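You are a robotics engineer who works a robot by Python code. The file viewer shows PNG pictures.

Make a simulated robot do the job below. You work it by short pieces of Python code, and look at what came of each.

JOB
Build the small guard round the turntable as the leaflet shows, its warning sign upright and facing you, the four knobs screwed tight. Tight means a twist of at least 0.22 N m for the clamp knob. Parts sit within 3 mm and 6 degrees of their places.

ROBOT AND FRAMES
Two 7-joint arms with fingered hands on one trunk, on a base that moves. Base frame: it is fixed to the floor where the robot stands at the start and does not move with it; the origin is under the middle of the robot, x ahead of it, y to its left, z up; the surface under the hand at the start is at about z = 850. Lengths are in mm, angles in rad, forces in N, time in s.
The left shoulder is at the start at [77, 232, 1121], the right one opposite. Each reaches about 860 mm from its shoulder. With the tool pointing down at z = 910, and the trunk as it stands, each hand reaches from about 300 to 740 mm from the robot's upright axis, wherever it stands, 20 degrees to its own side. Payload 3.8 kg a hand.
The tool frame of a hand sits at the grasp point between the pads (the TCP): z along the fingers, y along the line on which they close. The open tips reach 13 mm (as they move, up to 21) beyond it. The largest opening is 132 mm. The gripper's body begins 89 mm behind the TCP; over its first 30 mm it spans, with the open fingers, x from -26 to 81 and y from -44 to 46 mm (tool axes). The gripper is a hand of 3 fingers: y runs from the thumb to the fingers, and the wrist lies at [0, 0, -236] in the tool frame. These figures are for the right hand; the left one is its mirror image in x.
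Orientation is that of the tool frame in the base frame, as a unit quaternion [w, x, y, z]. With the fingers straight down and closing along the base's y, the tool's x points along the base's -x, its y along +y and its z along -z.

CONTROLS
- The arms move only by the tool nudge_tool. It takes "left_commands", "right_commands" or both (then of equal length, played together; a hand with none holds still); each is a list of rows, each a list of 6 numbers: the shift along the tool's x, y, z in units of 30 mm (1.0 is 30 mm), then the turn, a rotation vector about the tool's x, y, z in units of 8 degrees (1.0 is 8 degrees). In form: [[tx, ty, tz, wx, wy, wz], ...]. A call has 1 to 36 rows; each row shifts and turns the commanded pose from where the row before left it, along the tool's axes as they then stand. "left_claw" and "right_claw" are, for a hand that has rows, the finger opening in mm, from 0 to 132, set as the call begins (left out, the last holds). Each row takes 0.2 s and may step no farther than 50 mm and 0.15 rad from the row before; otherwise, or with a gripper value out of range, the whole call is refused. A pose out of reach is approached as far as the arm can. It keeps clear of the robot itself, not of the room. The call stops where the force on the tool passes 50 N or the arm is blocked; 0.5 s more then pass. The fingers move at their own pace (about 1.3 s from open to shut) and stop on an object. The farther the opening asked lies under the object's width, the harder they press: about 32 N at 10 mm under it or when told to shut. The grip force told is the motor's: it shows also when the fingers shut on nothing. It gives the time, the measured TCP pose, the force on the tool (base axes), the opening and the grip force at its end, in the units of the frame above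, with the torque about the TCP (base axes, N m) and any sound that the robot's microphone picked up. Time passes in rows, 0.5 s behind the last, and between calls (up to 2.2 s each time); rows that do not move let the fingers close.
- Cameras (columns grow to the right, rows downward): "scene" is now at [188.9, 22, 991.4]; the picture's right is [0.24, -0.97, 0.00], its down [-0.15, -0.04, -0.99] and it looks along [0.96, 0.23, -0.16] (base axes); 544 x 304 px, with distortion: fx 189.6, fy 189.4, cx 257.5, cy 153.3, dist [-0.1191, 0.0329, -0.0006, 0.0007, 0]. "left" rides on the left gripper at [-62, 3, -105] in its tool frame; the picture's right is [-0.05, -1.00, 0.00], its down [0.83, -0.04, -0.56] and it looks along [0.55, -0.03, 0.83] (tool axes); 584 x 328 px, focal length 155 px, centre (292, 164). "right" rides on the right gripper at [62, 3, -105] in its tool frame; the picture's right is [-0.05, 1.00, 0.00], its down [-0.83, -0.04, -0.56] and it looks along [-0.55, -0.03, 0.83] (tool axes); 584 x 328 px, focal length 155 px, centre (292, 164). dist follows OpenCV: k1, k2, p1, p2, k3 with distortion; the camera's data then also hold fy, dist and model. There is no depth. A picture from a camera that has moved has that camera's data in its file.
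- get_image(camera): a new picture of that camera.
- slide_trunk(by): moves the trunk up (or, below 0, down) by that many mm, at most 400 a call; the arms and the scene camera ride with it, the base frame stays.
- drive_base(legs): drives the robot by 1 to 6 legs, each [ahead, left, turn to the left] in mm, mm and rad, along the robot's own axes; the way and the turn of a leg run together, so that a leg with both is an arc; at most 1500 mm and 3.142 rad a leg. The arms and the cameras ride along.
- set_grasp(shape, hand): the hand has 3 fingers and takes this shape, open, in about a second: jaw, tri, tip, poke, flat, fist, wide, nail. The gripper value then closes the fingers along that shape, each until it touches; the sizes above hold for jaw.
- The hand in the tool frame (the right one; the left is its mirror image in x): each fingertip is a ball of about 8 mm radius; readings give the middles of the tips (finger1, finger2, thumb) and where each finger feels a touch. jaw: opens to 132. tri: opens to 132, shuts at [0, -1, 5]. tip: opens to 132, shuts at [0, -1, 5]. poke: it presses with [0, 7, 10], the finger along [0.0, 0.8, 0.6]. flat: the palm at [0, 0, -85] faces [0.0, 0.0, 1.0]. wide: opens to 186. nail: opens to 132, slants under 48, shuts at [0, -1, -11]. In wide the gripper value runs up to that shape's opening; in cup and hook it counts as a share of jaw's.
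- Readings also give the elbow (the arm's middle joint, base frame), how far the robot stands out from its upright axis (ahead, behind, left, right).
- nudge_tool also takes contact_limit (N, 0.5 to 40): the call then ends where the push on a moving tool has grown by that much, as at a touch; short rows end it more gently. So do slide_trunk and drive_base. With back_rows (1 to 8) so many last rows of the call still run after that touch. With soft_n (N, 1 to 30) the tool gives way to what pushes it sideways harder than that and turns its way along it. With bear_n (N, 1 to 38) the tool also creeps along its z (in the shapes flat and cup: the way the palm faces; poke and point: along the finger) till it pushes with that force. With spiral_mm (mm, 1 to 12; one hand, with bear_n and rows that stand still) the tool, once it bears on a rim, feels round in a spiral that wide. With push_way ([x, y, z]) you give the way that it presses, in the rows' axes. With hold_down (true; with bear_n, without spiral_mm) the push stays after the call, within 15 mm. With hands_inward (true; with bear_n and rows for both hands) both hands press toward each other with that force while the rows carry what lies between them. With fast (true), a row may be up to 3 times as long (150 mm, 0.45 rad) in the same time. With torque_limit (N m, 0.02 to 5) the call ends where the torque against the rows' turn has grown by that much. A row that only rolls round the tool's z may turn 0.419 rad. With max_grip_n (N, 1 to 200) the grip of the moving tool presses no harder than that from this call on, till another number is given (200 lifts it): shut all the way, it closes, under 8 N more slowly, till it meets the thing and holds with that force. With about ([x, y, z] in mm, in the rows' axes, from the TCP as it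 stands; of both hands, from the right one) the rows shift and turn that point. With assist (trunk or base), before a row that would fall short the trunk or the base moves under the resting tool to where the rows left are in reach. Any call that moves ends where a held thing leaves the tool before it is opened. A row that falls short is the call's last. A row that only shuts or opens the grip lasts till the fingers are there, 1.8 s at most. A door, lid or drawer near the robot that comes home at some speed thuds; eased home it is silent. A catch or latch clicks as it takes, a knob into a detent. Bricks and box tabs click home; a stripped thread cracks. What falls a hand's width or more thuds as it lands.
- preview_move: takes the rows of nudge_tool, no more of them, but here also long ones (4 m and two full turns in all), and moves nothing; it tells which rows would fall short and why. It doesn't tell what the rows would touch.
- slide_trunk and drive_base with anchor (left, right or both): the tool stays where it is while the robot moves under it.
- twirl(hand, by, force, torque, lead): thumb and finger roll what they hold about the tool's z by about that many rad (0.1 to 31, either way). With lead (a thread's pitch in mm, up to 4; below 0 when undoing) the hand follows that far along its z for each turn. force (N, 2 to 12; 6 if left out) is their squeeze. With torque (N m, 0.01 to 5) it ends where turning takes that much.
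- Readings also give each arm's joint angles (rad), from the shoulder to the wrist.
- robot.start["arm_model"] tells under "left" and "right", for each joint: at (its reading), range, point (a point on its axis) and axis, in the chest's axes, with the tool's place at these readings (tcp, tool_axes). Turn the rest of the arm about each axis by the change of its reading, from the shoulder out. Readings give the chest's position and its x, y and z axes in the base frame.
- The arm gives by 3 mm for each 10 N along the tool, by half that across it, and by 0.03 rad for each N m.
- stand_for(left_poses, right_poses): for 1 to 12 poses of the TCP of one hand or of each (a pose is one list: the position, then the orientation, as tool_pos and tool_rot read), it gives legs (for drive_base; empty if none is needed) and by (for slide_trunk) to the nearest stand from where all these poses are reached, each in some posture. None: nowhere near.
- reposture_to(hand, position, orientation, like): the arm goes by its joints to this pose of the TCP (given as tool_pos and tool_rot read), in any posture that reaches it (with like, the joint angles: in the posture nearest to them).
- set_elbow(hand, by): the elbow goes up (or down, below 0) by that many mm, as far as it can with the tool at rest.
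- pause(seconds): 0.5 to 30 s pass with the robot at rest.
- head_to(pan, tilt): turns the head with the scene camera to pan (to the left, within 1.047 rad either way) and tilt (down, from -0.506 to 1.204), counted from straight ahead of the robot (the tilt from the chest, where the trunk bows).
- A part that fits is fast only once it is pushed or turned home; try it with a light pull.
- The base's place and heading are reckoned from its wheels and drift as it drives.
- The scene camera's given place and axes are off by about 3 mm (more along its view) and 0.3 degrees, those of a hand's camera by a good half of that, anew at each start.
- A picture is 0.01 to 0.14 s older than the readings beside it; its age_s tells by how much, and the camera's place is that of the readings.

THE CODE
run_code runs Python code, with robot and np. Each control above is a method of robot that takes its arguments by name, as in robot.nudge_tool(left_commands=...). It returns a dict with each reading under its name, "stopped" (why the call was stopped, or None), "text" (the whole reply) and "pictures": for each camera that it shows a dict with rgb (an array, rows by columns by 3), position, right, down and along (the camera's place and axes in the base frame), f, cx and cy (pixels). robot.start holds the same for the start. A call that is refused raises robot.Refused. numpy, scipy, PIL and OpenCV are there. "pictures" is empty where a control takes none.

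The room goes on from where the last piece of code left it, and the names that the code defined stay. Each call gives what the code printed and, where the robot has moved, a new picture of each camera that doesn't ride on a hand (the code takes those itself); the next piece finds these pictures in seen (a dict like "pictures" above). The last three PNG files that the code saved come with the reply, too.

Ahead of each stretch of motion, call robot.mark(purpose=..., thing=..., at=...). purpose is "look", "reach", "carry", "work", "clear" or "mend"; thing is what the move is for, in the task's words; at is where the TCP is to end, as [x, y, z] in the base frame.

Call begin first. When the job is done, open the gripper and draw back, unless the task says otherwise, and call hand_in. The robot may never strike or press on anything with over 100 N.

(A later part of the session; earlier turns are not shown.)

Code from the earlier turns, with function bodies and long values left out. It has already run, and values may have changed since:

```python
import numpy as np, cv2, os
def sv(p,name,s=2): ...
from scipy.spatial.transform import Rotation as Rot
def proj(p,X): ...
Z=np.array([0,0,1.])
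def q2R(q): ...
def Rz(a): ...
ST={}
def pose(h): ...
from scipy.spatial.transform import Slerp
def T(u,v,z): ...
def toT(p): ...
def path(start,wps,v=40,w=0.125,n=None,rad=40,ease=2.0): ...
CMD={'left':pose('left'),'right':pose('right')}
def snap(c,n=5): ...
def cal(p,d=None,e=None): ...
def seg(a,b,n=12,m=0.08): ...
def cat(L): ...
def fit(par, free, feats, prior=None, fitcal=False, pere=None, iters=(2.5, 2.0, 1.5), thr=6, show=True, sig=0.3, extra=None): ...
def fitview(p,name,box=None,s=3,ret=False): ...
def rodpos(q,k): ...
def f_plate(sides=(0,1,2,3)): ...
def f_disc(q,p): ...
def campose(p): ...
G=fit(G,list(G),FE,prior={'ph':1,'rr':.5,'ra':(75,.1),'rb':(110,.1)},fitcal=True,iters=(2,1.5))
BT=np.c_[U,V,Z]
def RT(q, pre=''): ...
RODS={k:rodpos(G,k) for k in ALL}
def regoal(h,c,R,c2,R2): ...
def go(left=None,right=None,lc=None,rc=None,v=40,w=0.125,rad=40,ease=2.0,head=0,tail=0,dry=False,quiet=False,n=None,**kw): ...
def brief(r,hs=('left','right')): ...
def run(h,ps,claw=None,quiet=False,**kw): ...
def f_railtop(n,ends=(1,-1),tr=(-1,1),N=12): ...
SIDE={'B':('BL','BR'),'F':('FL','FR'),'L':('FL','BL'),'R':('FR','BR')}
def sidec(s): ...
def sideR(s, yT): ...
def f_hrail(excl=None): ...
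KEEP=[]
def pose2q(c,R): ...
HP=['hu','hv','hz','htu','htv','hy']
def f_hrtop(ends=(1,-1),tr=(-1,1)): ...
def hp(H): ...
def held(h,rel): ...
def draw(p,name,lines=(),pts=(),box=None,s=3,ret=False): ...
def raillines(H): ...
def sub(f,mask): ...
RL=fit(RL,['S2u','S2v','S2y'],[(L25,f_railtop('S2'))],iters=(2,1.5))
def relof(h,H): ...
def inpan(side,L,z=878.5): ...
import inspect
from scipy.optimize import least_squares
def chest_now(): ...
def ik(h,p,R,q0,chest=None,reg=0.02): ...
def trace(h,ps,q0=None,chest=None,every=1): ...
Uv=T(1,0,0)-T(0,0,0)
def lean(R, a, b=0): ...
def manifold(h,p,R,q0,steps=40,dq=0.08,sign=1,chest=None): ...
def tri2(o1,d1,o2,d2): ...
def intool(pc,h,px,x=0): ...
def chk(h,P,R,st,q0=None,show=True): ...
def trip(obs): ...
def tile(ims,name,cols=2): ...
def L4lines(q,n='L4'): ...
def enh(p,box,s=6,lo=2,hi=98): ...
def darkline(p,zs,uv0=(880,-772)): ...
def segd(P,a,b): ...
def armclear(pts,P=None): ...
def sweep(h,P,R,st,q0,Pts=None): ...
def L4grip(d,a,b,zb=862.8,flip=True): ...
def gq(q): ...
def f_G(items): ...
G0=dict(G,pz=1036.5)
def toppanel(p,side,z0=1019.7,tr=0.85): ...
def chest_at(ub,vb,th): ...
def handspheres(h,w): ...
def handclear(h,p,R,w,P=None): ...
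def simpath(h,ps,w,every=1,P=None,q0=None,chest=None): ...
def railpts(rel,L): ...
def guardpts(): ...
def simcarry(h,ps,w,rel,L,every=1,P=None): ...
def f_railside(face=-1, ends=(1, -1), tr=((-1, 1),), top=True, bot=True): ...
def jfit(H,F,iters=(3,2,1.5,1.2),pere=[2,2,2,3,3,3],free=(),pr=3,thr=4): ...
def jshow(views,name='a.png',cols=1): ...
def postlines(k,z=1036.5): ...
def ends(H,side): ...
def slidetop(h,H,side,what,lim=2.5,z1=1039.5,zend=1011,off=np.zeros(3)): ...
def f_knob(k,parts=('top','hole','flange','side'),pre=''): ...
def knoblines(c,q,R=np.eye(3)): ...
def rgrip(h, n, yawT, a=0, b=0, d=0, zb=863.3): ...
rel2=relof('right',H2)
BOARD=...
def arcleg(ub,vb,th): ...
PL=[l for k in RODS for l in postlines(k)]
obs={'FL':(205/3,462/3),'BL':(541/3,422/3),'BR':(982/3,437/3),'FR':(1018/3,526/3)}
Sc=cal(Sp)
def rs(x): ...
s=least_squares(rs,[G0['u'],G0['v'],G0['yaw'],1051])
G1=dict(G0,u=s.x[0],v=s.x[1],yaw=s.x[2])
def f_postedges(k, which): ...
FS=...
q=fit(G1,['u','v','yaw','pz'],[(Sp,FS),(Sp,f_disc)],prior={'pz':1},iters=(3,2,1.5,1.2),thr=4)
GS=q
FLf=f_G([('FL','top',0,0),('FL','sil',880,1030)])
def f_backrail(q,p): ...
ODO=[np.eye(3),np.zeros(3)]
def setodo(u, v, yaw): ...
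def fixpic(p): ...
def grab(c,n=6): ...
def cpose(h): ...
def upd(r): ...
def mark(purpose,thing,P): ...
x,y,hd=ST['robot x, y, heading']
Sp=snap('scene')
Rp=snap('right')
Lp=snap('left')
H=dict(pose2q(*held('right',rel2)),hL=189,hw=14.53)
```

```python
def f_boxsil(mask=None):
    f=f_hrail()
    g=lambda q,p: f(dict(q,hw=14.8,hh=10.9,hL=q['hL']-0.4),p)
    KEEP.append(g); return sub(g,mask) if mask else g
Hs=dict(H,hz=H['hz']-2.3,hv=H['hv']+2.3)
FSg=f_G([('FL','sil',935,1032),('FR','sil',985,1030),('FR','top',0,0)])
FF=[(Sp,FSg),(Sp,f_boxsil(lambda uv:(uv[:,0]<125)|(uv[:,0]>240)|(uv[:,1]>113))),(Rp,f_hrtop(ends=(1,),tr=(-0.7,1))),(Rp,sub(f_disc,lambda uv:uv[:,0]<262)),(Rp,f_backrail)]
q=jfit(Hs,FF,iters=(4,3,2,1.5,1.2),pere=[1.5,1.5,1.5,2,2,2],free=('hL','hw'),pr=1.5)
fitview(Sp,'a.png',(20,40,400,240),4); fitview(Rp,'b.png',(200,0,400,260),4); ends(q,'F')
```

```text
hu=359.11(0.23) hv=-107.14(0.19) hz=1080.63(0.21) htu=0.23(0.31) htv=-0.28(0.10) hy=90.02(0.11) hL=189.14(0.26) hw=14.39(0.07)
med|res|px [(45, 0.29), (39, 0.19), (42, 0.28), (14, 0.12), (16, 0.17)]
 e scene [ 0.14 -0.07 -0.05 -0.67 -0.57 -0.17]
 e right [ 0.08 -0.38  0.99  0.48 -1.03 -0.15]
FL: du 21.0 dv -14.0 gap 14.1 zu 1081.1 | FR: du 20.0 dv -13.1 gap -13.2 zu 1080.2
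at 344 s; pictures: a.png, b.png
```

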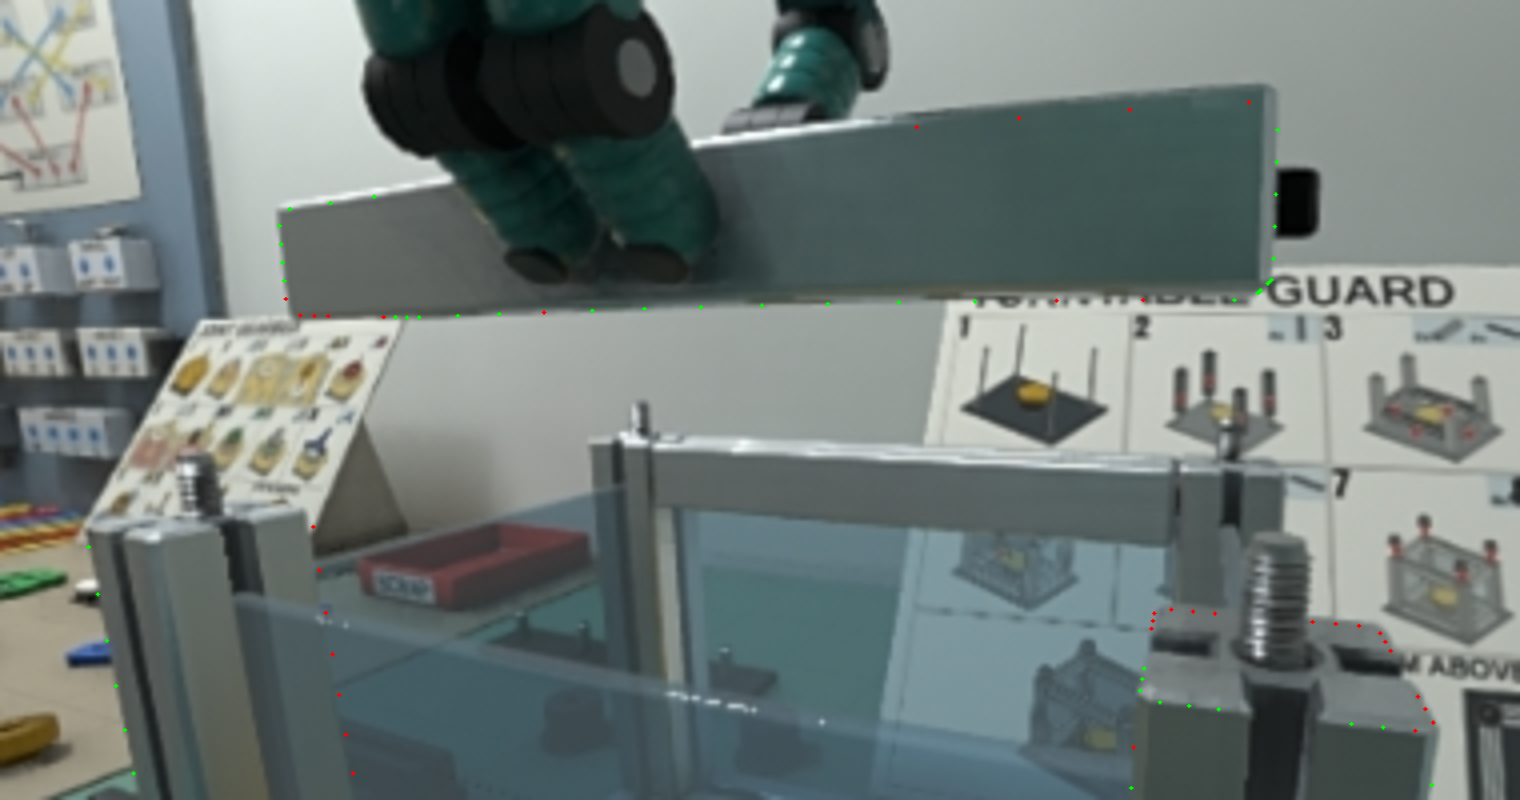

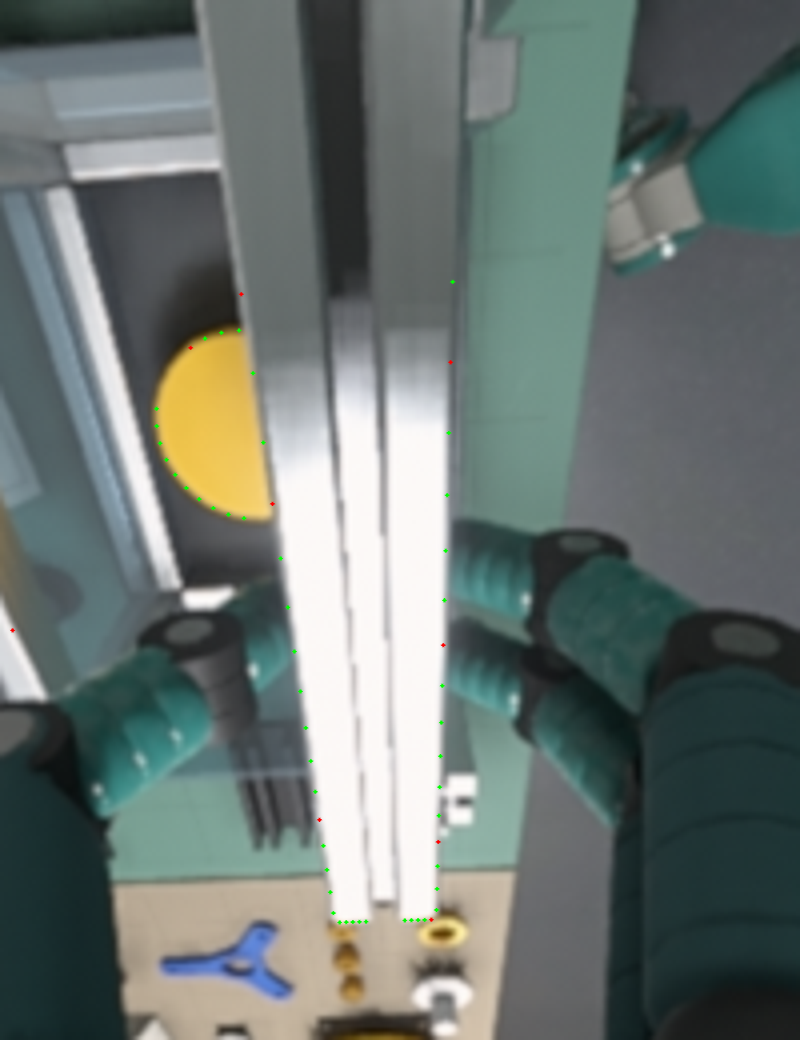

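```python
H2=dict({k:q[k] for k in HP},hL=189,hw=14.53); H2['htv']=-0.1; rel2=relof('right',H2)
c,Rh=hp(H2); g=regoal('right',c,Rh,sidec('F')+Z*1041.5,sideR('F',H2['hy']))
wr=[(g[0]+Z*24,g[1],10),g]
if go(right=wr,v=8,ease=1.5,dry=True):
    mark("carry","long top rail (front)",g[0]-Z*27)
    r=go(right=wr,v=8,ease=1.5,contact_limit=2.5)
    Sp=snap('scene'); Rp=snap('right'); Lp=snap('left')
    H=dict(pose2q(*held('right',rel2)),hL=189,hw=14.53); print(H)
    draw(cal(Sp),'a.png',raillines(H),box=(10,110,400,250),s=4); draw(cal(Rp),'b.png',raillines(H)+PL,box=(230,0,350,260),s=4); draw(cal(Lp),'c.png',raillines(H)+PL,box=(440,90,584,190),s=8)
```

```text
8 rows: every row is in reach
 right at [ 338.4  -94.3 1058.7]  (goal-at [ 0.3 -1.3 -0.1], rot [-0.09 -0.18 -0.1 ])
  t=347.0 right F=[-0.1  0.3 -1.6] M=[ 0.02  0.02 -0.01] w=26.8 g=32.0 q=[1.99, 0.68, -1.2, 2.01, 1.86, -1.56, -0.84] elb=[ 514. -348. 1278.]
    > right_touch: [[12.2, 15.4, 4.8], [-11.3, 15.0, 5.0], [-0.2, -15.3, 3.3]]
{'hu': np.float64(338.3642006044685), 'hv': np.float64(-92.37347111078087), 'hz': np.float64(1041.6230754874523), 'htu': np.float64(0.17635746947485584), 'htv': np.float64(-0.09077454717195624), 'hy': np.float64(90.42056166079281), 'hL': 189, 'hw': 14.53}
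at 347 s; pictures: scene, a.png, b.png, c.png
```

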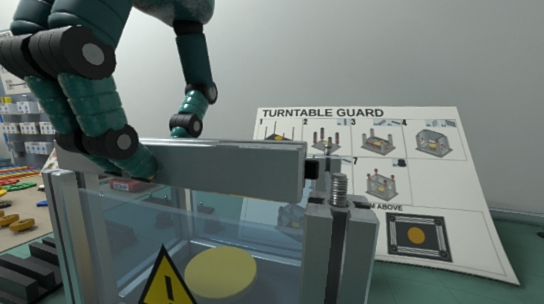

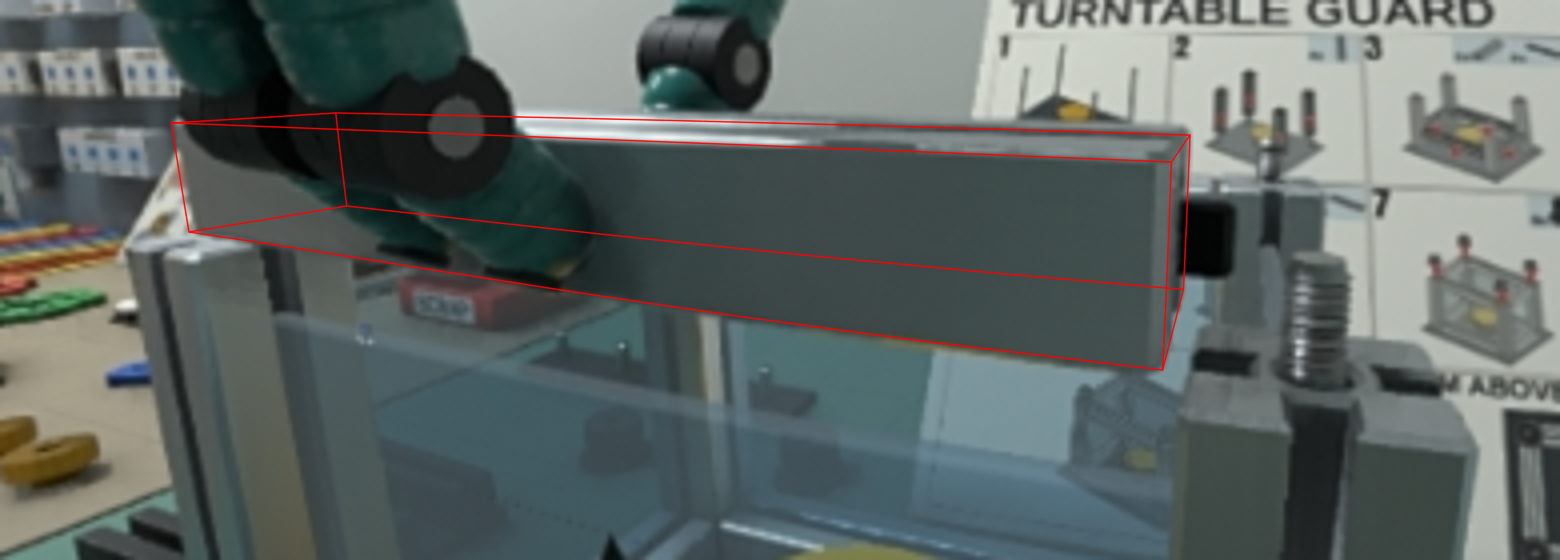

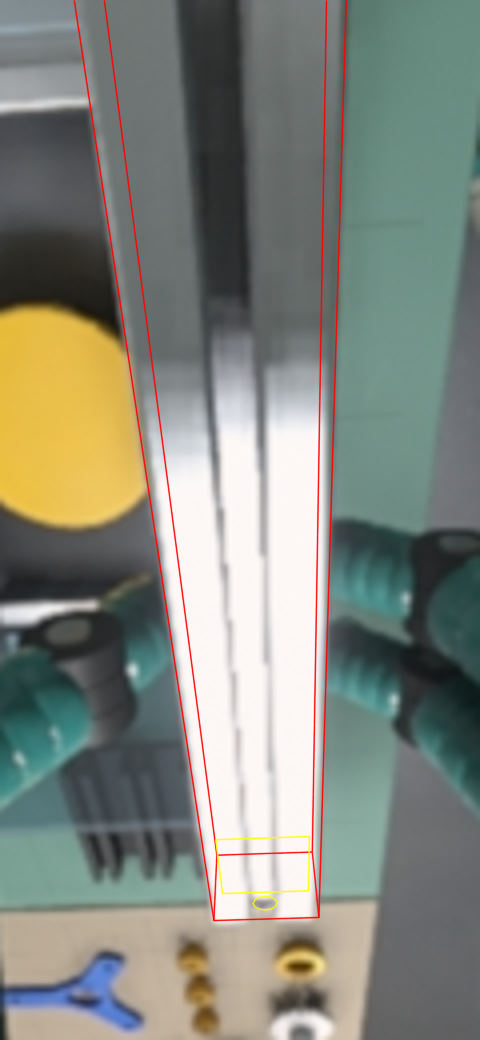

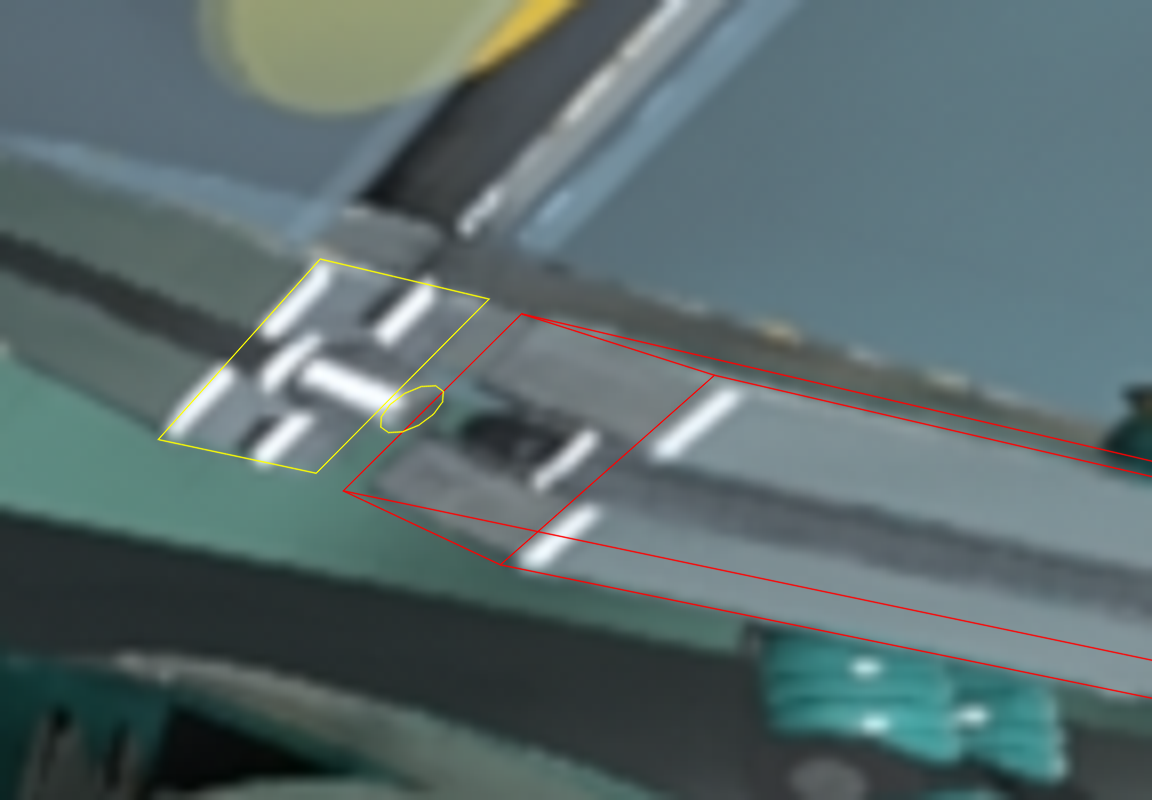

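```python
from scipy.spatial import ConvexHull
def chverts(a,b,z0,z1,ch=1.0):
    V_=[]
    for sx in (1,-1):
        for sy in (1,-1):
            for z,sz in ((z0,-1),(z1,1)):
                V_+=[(sx*a,sy*(b-ch),z-sz*ch),(sx*(a-ch),sy*b,z-sz*ch),(sx*(a-ch),sy*(b-ch),z)]
    return np.array(V_)
def f_hull(getV,mask=None,step=7,minlen=5):
    st={}
    def f(q,p):
        Vw=getV(q)
        if 'E' not in st:
            d=Vw-p['position']; ax=d.mean(0); ax/=np.linalg.norm(ax); e1=np.cross(ax,Z); e1/=np.linalg.norm(e1); e2=np.cross(ax,e1)
            uv=np.c_[d@e1,d@e2]/(d@ax)[:,None]; hv=ConvexHull(uv).vertices; E=[]
            for i,j in zip(hv,np.roll(hv,-1)):
                L=np.linalg.norm(Vw[i]-Vw[j])
                if L<minlen: continue
                n=max(3,int(L/step))
                for t in (np.arange(n)+.5)/n*0.9+0.05: E.append((i,j,t))
            E=np.array(E); i,j=E[:,0].astype(int),E[:,1].astype(int); X=Vw[i]*(1-E[:,2:])+Vw[j]*E[:,2:]
            m=np.ones(len(E),bool) if mask is None else mask(proj(p,X),np.array([toT(x) for x in X]))
            st['E']=(i[m],j[m],E[m,2:])
        i,j,t=st['E']; Tn=Vw[j]-Vw[i]
        return Vw[i]*(1-t)+Vw[j]*t,Tn/np.linalg.norm(Tn,axis=1,keepdims=True)
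    KEEP.append(f); return f
def railV(q):
    c,R=hp(q); return c+chverts(q['hL']/2,15,0,q['hH'])@R.T
def postV(k,z0=880):
    def g(q):
        c=rodpos(q,k); R=BT@Rz(q['yaw']); return c+chverts(15,15,z0,q['pz'])@R.T
    return g
def f_top2(ends=(1,),tr=(-0.7,1)):
    f0=f_hrtop(ends,tr)
    def f(q,p):
        X,Tn=f0(q,p); return X+RT(q,'h')[:,2]*(q['hH']-22.2),Tn
    KEEP.append(f); return f
Hs=dict(H,hH=23)
FF=[(Sp,f_hull(postV('FR'),lambda uv,X:(X[:,2]>985)&~((X[:,2]>1030)&(abs(uv[:,0]-338)<12)),4)),(Sp,f_hull(postV('FL'),lambda uv,X:(X[:,2]>935)&(X[:,2]<1032),10)),
    (Sp,f_hull(railV,lambda uv,X:((uv[:,0]>195)|((uv[:,0]<100)&(uv[:,1]>148)))&~((uv[:,0]>300)&(uv[:,1]>158)&(uv[:,1]<181)),6)),
    (Rp,f_top2()),(Rp,sub(f_disc,lambda uv:uv[:,0]<260)),
    (Lp,f_hull(postV('FL'),lambda uv,X:(X[:,2]>900)&(uv[:,1]>128)&(uv[:,0]<482),8)),(Lp,f_disc),(Lp,f_hull(railV,lambda uv,X:(uv[:,0]<530),6))]
q=jfit(Hs,FF,iters=(3,2,1.5,1.2),pere=[1.5,1.5,1.5,2,2,2],free=('hL','hw','hH'),pr=1.5)
fitview(Sp,'a.png',(10,110,400,250),4); fitview(Lp,'b.png',(420,70,584,190),7); ends(q,'F')
```

```text
hu=338.10(0.24) hv=-92.46(0.16) hz=1040.56(0.20) htu=-0.71(0.55) htv=-0.04(0.09) hy=89.96(0.12) hL=188.95(0.25) hw=14.33(0.07) hH=23.05(0.24)
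med|res|px [(29, 0.24), (16, 0.17), (34, 0.14), (41, 0.17), (19, 0.09), (10, 0.19), (28, 0.12), (14, 0.28)]
 e scene [-0.16  0.59 -0.23 -1.77 -1.49 -0.1 ]
 e right [ 0.62 -0.97  1.47  0.14 -0.47  1.91]
 e left [-0.31 -0.33  1.33 -0.4  -0.09  0.03]
FL: du -0.1 dv 0.7 gap -0.7 zu 1040.6 | FR: du -1.3 dv 1.7 gap 1.7 zu 1040.5
at 347 s; pictures: a.png, b.png
```

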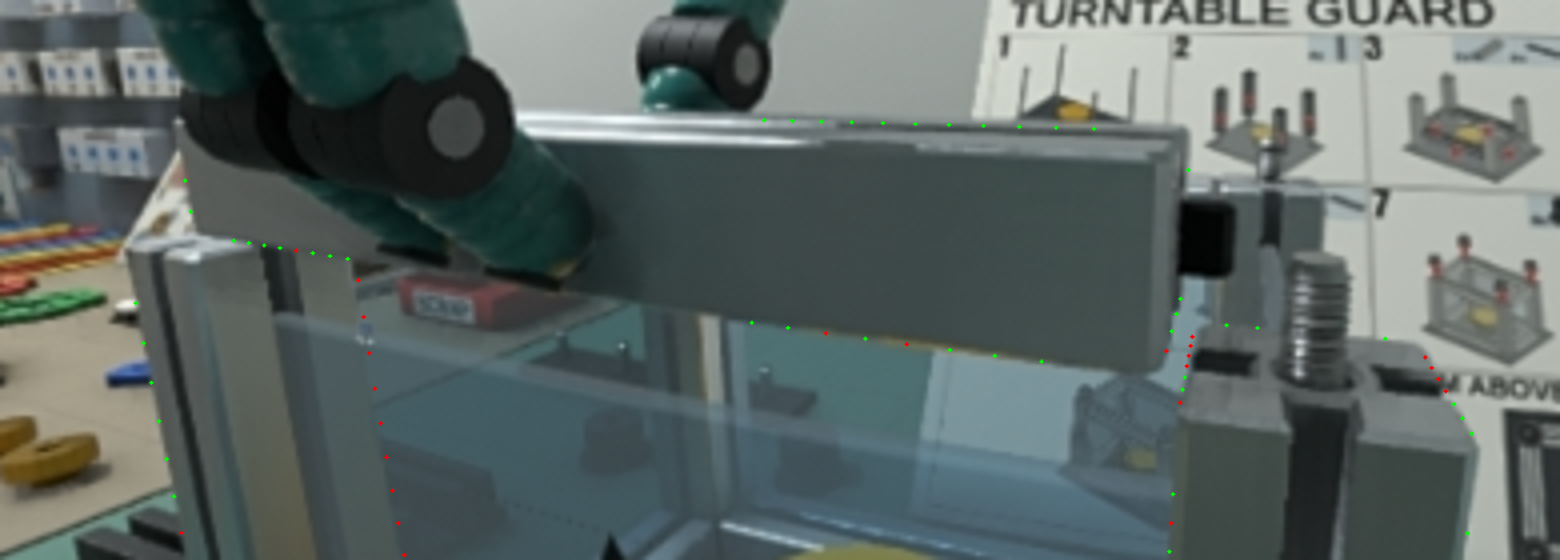

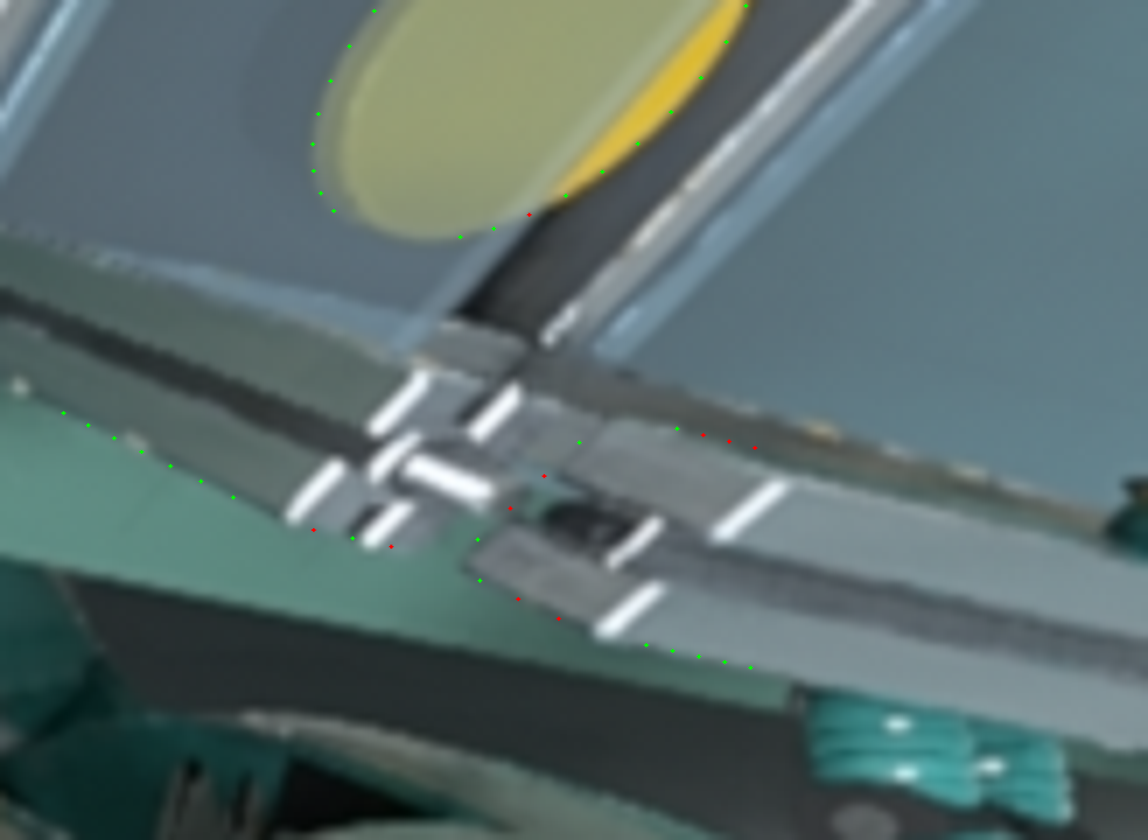

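```python
def slidetop(h,H,side,what,lim=2.5,z1=1039.0,zend=1009.5,off=np.zeros(3)):
    c,Rh=hp(H); Rt=sideR(side,H['hy'])
    g1=regoal(h,c,Rh,sidec(side)+off+Z*z1,Rt); g2=(g1[0]-Z*(z1-zend),g1[1])
    mark("carry",what,g1[0]-Z*(z1-1012.5))
    r=run(h,path(CMD[h],[g1],ease=.5,n=2)+path(g1,[g2],n=13,ease=1),contact_limit=lim)
    print('underside z ~',round(z1-(g1[0][2]-CMD[h][0][2]),1)); return r,g2
H2=dict({k:q[k] for k in HP},hL=189,hw=14.53); H2.update(hy=90.13,htu=-0.3,hu=338.15); rel2=relof('right',H2)
r,g2=slidetop('right',H2,'F','long top rail (front)')
Sp=snap('scene'); Rp=snap('right'); Lp=snap('left')
draw(cal(Sp),'a.png',[],box=(10,110,400,280),s=4); draw(cal(Lp),'b.png',[],box=(440,90,584,190),s=8)
```

```text
right at [ 339.3  -97.1 1029.2]  (goal-at [-0.3  1.6 -1.6], rot [-0.04  0.1  -0.  ])
  t=350.6 right F=[-0.3  0.1  0.9] M=[-0.04 -0.02  0.05] w=27.1 g=32.1 q=[1.94, 0.67, -1.23, 2.04, 1.79, -1.52, -0.83] elb=[ 522. -345. 1260.]
    > right_touch: [[11.8, 15.0, 3.7], [-11.4, 15.1, 4.7], [-0.1, -14.5, 3.0]]
    > stopped in row 15 (right hand): the force on the tool changed by as much as was asked; the commanded pose now lies on the row's line, as far along as the tool got
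underside z ~ 1011.1
at 351 s; pictures: scene, a.png, b.png
```

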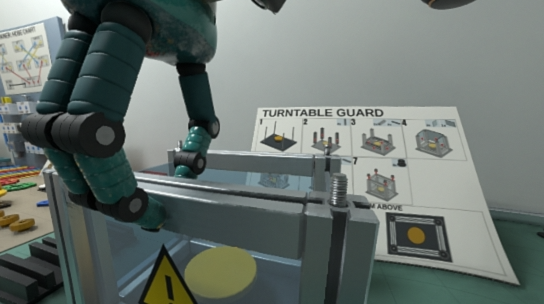

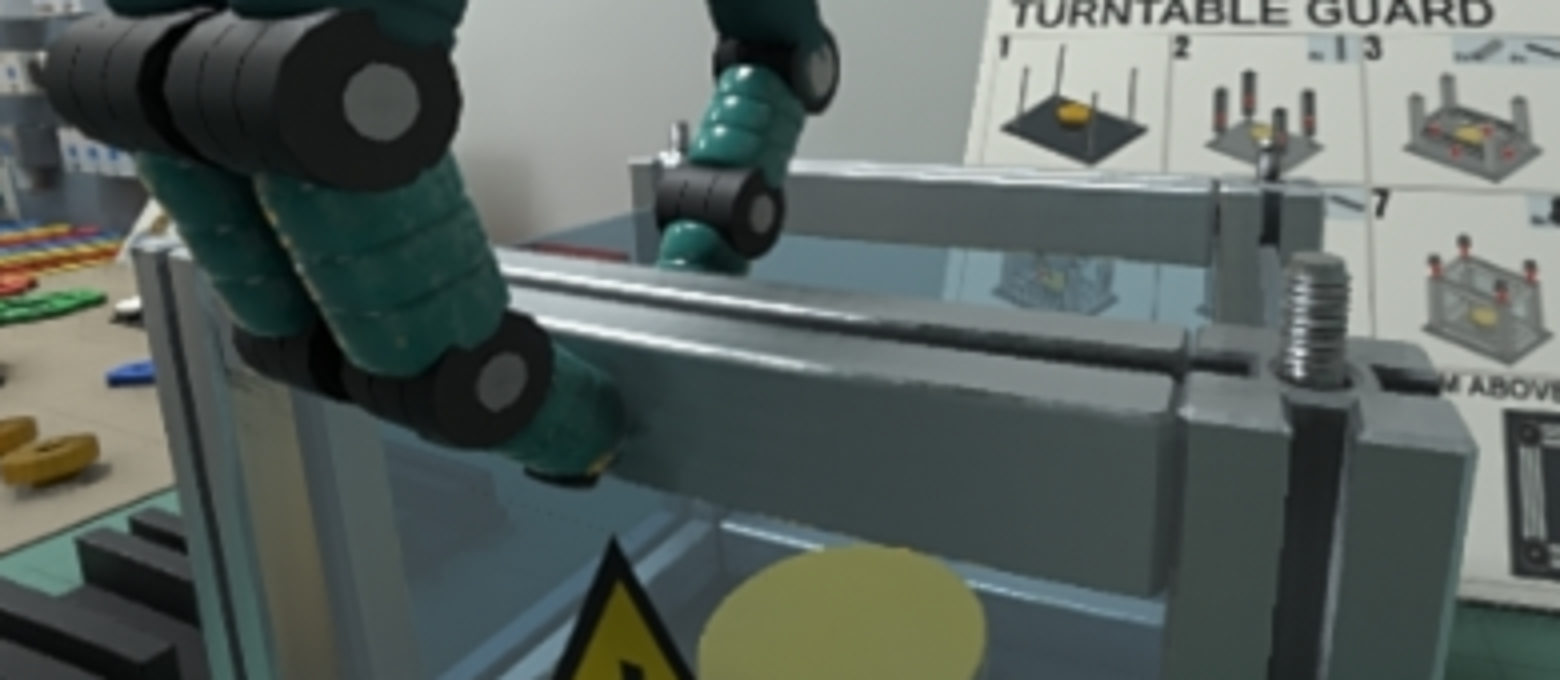

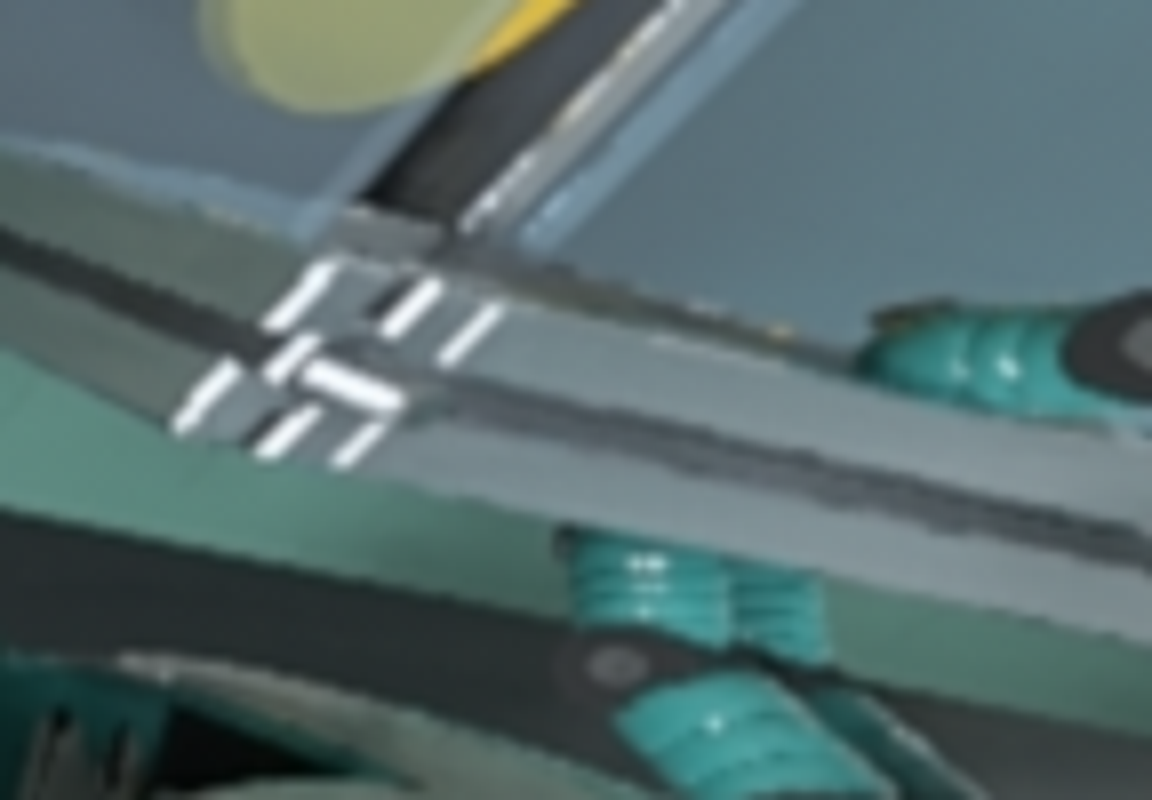

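```python
GP=np.vstack([guardpts()]+[np.array([RODS[SIDE[s][0]]*t+RODS[SIDE[s][1]]*(1-t)+Z*1035+Uv*a for t in np.linspace(0,1,20) for a in (-15,15)]) for s in 'FB'])
P3,R3g=rgrip('right','S3',10,a=0,b=-4,zb=865)
p,R=CMD['right']; S_=Slerp([0,1],Rot.from_matrix([R,R3g])); Sm=lambda t:S_(t).as_matrix()
wr=[(p+Z*(1095-p[2]),R,25),(T(470,-260,1110),Sm(0.3),60),(T(620,-530,1090),Sm(0.8),70),(T(735,-560,990),R3g,50),(P3+Z*45,R3g)]
simpath('right',path(CMD['right'],wr+[(P3,R3g)],42,0.125),46,1,P=np.vstack([BOARD,GP]))
go(right=wr,dry=True,v=42)
```

```text
0 [ 339.  -97. 1040.] err 0 j4 2.03 {'obs': 7, 'back': 475, 'right': 591, 'table': 175} arm 151 elb [ 520. -348. 1265.]
1 [ 339.  -97. 1071.] err 0 j4 2.00 {'obs': 25, 'back': 475, 'right': 591, 'table': 206} arm 182 elb [ 515. -350. 1282.]
2 [ 352. -113. 1096.] err 0 j4 2.00 {'obs': 47, 'back': 462, 'right': 576, 'table': 231} arm 207 elb [ 518. -371. 1294.]
3 [ 377. -145. 1099.] err 0 j4 2.07 {'obs': 51, 'back': 437, 'right': 545, 'table': 235} arm 204 elb [ 527. -413. 1294.]
4 [ 403. -177. 1102.] err 0 j4 2.11 {'obs': 52, 'back': 413, 'right': 514, 'table': 238} arm 203 elb [ 531. -456. 1292.]
5 [ 429. -209. 1105.] err 0 j4 2.14 {'obs': 52, 'back': 389, 'right': 485, 'table': 241} arm 206 elb [ 529. -500. 1290.]
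6 [ 454. -241. 1108.] err 0 j4 2.16 {'obs': 65, 'back': 366, 'right': 455, 'table': 243} arm 211 elb [ 521. -541. 1288.]
7 [ 476. -274. 1108.] err 0 j4 2.17 {'obs': 67, 'back': 346, 'right': 425, 'table': 243} arm 218 elb [ 508. -580. 1285.]
8 [ 496. -307. 1106.] err 0 j4 2.17 {'obs': 81, 'back': 330, 'right': 398, 'table': 241} arm 229 elb [ 490. -615. 1283.]
9 [ 516. -343. 1104.] err 0 j4 2.16 {'obs': 105, 'back': 315, 'right': 367, 'table': 238} arm 222 elb [ 469. -648. 1282.]
10 [ 536. -379. 1101.] err 0 j4 2.13 {'obs': 115, 'back': 300, 'right': 337, 'table': 236} arm 206 elb [ 445. -674. 1281.]
11 [ 556. -415. 1098.] err 0 j4 2.08 {'obs': 102, 'back': 285, 'right': 303, 'table': 233} arm 191 elb [ 424. -694. 1281.]
12 [ 576. -451. 1096.] err 0 j4 2.02 {'obs': 88, 'back': 263, 'right': 264, 'table': 230} arm 177 elb [ 405. -708. 1282.]
13 [ 596. -486. 1092.] err 0 j4 1.94 {'obs': 78, 'back': 243, 'right': 227, 'table': 226} arm 165 elb [ 392. -717. 1282.]
14 [ 615. -509. 1085.] err 0 j4 1.87 {'obs': 56, 'back': 223, 'right': 202, 'table': 219} arm 155 elb [ 389. -719. 1281.]
15 [ 643. -531. 1068.] err 0 j4 1.76 {'obs': 36, 'back': 195, 'right': 179, 'table': 202} arm 137 elb [ 395. -716. 1279.]
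16 [ 674. -544. 1043.] err 0 j4 1.64 {'obs': 23, 'back': 165, 'right': 167, 'table': 177} arm 114 elb [ 411. -708. 1273.]
17 [ 704. -552. 1017.] err 0 j4 1.51 {'obs': 29, 'back': 135, 'right': 159, 'table': 150} arm 96 elb [ 431. -695. 1263.]
18 [ 730. -553.  986.] err 0 j4 1.40 {'obs': 54, 'back': 110, 'right': 159, 'table': 119} arm 80 elb [ 451. -681. 1251.]
19 [ 744. -541.  949.] err 0 j4 1.34 {'obs': 47, 'back': 95, 'right': 171, 'table': 83} arm 61 elb [ 467. -667. 1237.]
20 [ 750. -528.  910.] err 0 j4 1.31 {'obs': 36, 'back': 89, 'right': 183, 'table': 44} arm 51 elb [ 480. -657. 1221.]
21 [ 751. -525.  880.] err 0 j4 1.29 {'obs': 40, 'back': 88, 'right': 187, 'table': 13} arm 43 elb [ 486. -651. 1209.]
22 [ 751. -525.  869.] err 0 j4 1.29 {'obs': 42, 'back': 88, 'right': 187, 'table': 3} arm 44 elb [ 488. -649. 1205.]
22 rows: every row is in reach
at 351 s; pictures: scene
```

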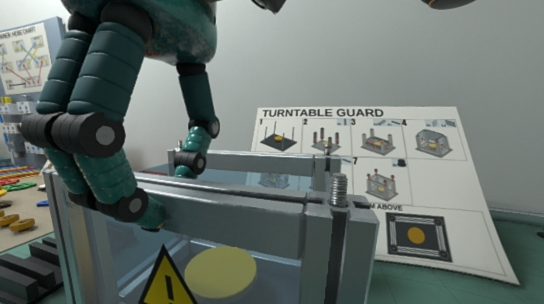

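```python
wr=[(p+Z*(1095-p[2]),R,25),(T(560,-270,1150),Sm(0.45),70),(T(705,-450,1168),Sm(0.85),60),(T(765,-560,1120),R3g,50),(T(756,-545,980),R3g,40),(P3+Z*45,R3g)]
simpath('right',path(CMD['right'],wr+[(P3,R3g)],42,0.125),46,1,P=np.vstack([BOARD,GP]))
go(right=wr,dry=True,v=42)
```

```text
0 [ 339.  -97. 1039.] err 0 j4 2.03 {'obs': 7, 'back': 475, 'right': 591, 'table': 174} arm 151 elb [ 520. -348. 1265.]
1 [ 339.  -97. 1070.] err 0 j4 2.00 {'obs': 24, 'back': 475, 'right': 591, 'table': 205} arm 181 elb [ 515. -350. 1281.]
2 [ 352. -107. 1097.] err 0 j4 1.98 {'obs': 48, 'back': 462, 'right': 581, 'table': 232} arm 209 elb [ 517. -366. 1294.]
3 [ 381. -130. 1105.] err 0 j4 2.00 {'obs': 56, 'back': 434, 'right': 559, 'table': 241} arm 209 elb [ 525. -401. 1295.]
4 [ 412. -154. 1113.] err 0 j4 2.01 {'obs': 68, 'back': 404, 'right': 537, 'table': 249} arm 207 elb [ 529. -438. 1296.]
5 [ 444. -179. 1121.] err 0 j4 2.00 {'obs': 60, 'back': 374, 'right': 515, 'table': 256} arm 207 elb [ 530. -472. 1295.]
6 [ 475. -203. 1129.] err 0 j4 1.98 {'obs': 67, 'back': 346, 'right': 494, 'table': 264} arm 211 elb [ 527. -503. 1294.]
7 [ 506. -228. 1137.] err 0 j4 1.93 {'obs': 74, 'back': 318, 'right': 473, 'table': 272} arm 218 elb [ 522. -530. 1294.]
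8 [ 537. -254. 1144.] err 0 j4 1.88 {'obs': 89, 'back': 291, 'right': 453, 'table': 278} arm 222 elb [ 515. -553. 1293.]
9 [ 565. -281. 1149.] err 0 j4 1.82 {'obs': 108, 'back': 267, 'right': 432, 'table': 284} arm 223 elb [ 508. -574. 1292.]
10 [ 592. -310. 1154.] err 0 j4 1.76 {'obs': 91, 'back': 245, 'right': 408, 'table': 288} arm 213 elb [ 500. -592. 1290.]
11 [ 617. -341. 1157.] err 0 j4 1.70 {'obs': 76, 'back': 224, 'right': 377, 'table': 291} arm 206 elb [ 492. -608. 1289.]
12 [ 641. -371. 1160.] err 0 j4 1.62 {'obs': 60, 'back': 198, 'right': 343, 'table': 294} arm 201 elb [ 486. -619. 1288.]
13 [ 666. -401. 1163.] err 0 j4 1.52 {'obs': 47, 'back': 173, 'right': 311, 'table': 297} arm 198 elb [ 482. -626. 1287.]
14 [ 687. -429. 1164.] err 0 j4 1.42 {'obs': 38, 'back': 151, 'right': 282, 'table': 298} arm 196 elb [ 480. -630. 1286.]
15 [ 707. -458. 1160.] err 0 j4 1.33 {'obs': 34, 'back': 131, 'right': 253, 'table': 294} arm 191 elb [ 478. -634. 1284.]
16 [ 727. -491. 1150.] err 0 j4 1.23 {'obs': 23, 'back': 111, 'right': 219, 'table': 284} arm 185 elb [ 477. -637. 1280.]
17 [ 746. -524. 1135.] err 0 j4 1.13 {'obs': 33, 'back': 93, 'right': 187, 'table': 269} arm 181 elb [ 477. -640. 1275.]
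18 [ 760. -550. 1108.] err 0 j4 1.06 {'obs': 52, 'back': 80, 'right': 162, 'table': 242} arm 170 elb [ 477. -643. 1268.]
19 [ 762. -555. 1069.] err 0 j4 1.11 {'obs': 51, 'back': 77, 'right': 157, 'table': 203} arm 141 elb [ 474. -652. 1258.]
20 [ 759. -550. 1029.] err 0 j4 1.19 {'obs': 56, 'back': 80, 'right': 161, 'table': 162} arm 109 elb [ 471. -658. 1250.]
21 [ 757. -545.  989.] err 0 j4 1.25 {'obs': 53, 'back': 83, 'right': 167, 'table': 122} arm 81 elb [ 472. -661. 1241.]
22 [ 754. -535.  949.] err 0 j4 1.29 {'obs': 42, 'back': 85, 'right': 176, 'table': 83} arm 59 elb [ 475. -659. 1231.]
23 [ 752. -527.  910.] err 0 j4 1.30 {'obs': 35, 'back': 87, 'right': 185, 'table': 44} arm 51 elb [ 481. -655. 1219.]
24 [ 751. -525.  879.] err 0 j4 1.29 {'obs': 40, 'back': 88, 'right': 187, 'table': 13} arm 43 elb [ 486. -651. 1207.]
25 [ 751. -525.  869.] err 0 j4 1.29 {'obs': 42, 'back': 88, 'right': 187, 'table': 3} arm 44 elb [ 487. -650. 1203.]
25 rows: every row is in reach
at 351 s; pictures: scene
```

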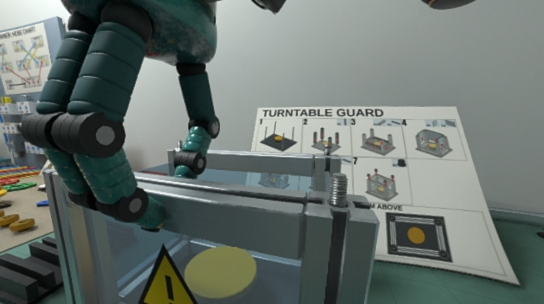

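```python
wr=[(p+Z*(1095-p[2]),R,25),(T(560,-270,1150),Sm(0.45),70),(T(705,-455,1176),Sm(0.85),60),(T(765,-565,1130),R3g,50),(T(757,-548,980),R3g,40),(P3+Z*45,R3g)]
if go(right=wr,dry=True,v=42):
    mark("reach","short top rail (left)",P3)
    r=go(right=wr,rc=46,v=42,head=2,ease=3)
    Rp=snap('right'); Sp=snap('scene'); sv(Rp,'a.png')
    q3=fit(dict(RL,rz=873.5),['S3u','S3v','S3y','rz'],[(Rp,f_railtop('S3'))],prior={'rz':2},iters=(6,4,3,2,1.5)); fitview(Rp,'b.png',(200,0,400,260),4)
    sv(Sp,'c.png')
```

```text
25 rows: every row is in reach
 right at [ 750.8 -525.2  915.4]  (goal-at [ 0.6  0.6 -1. ], rot [ 0.29 -0.03  0.29])
  t=357.4 right F=[-0.6  0.  -0.3] M=[-0.02 -0.03  0.  ] w=45.8 g=0.1 q=[1.38, 1.63, -1.41, 1.33, 1.89, -1.27, -0.86] elb=[ 479. -656. 1218.]
S3u=752.93(0.10) S3v=-524.38(0.10) S3y=-11.43(0.15) rz=873.72(0.29)
med|res|px [(35, 0.18)]
at 357 s; pictures: scene, a.png, b.png, c.png
```

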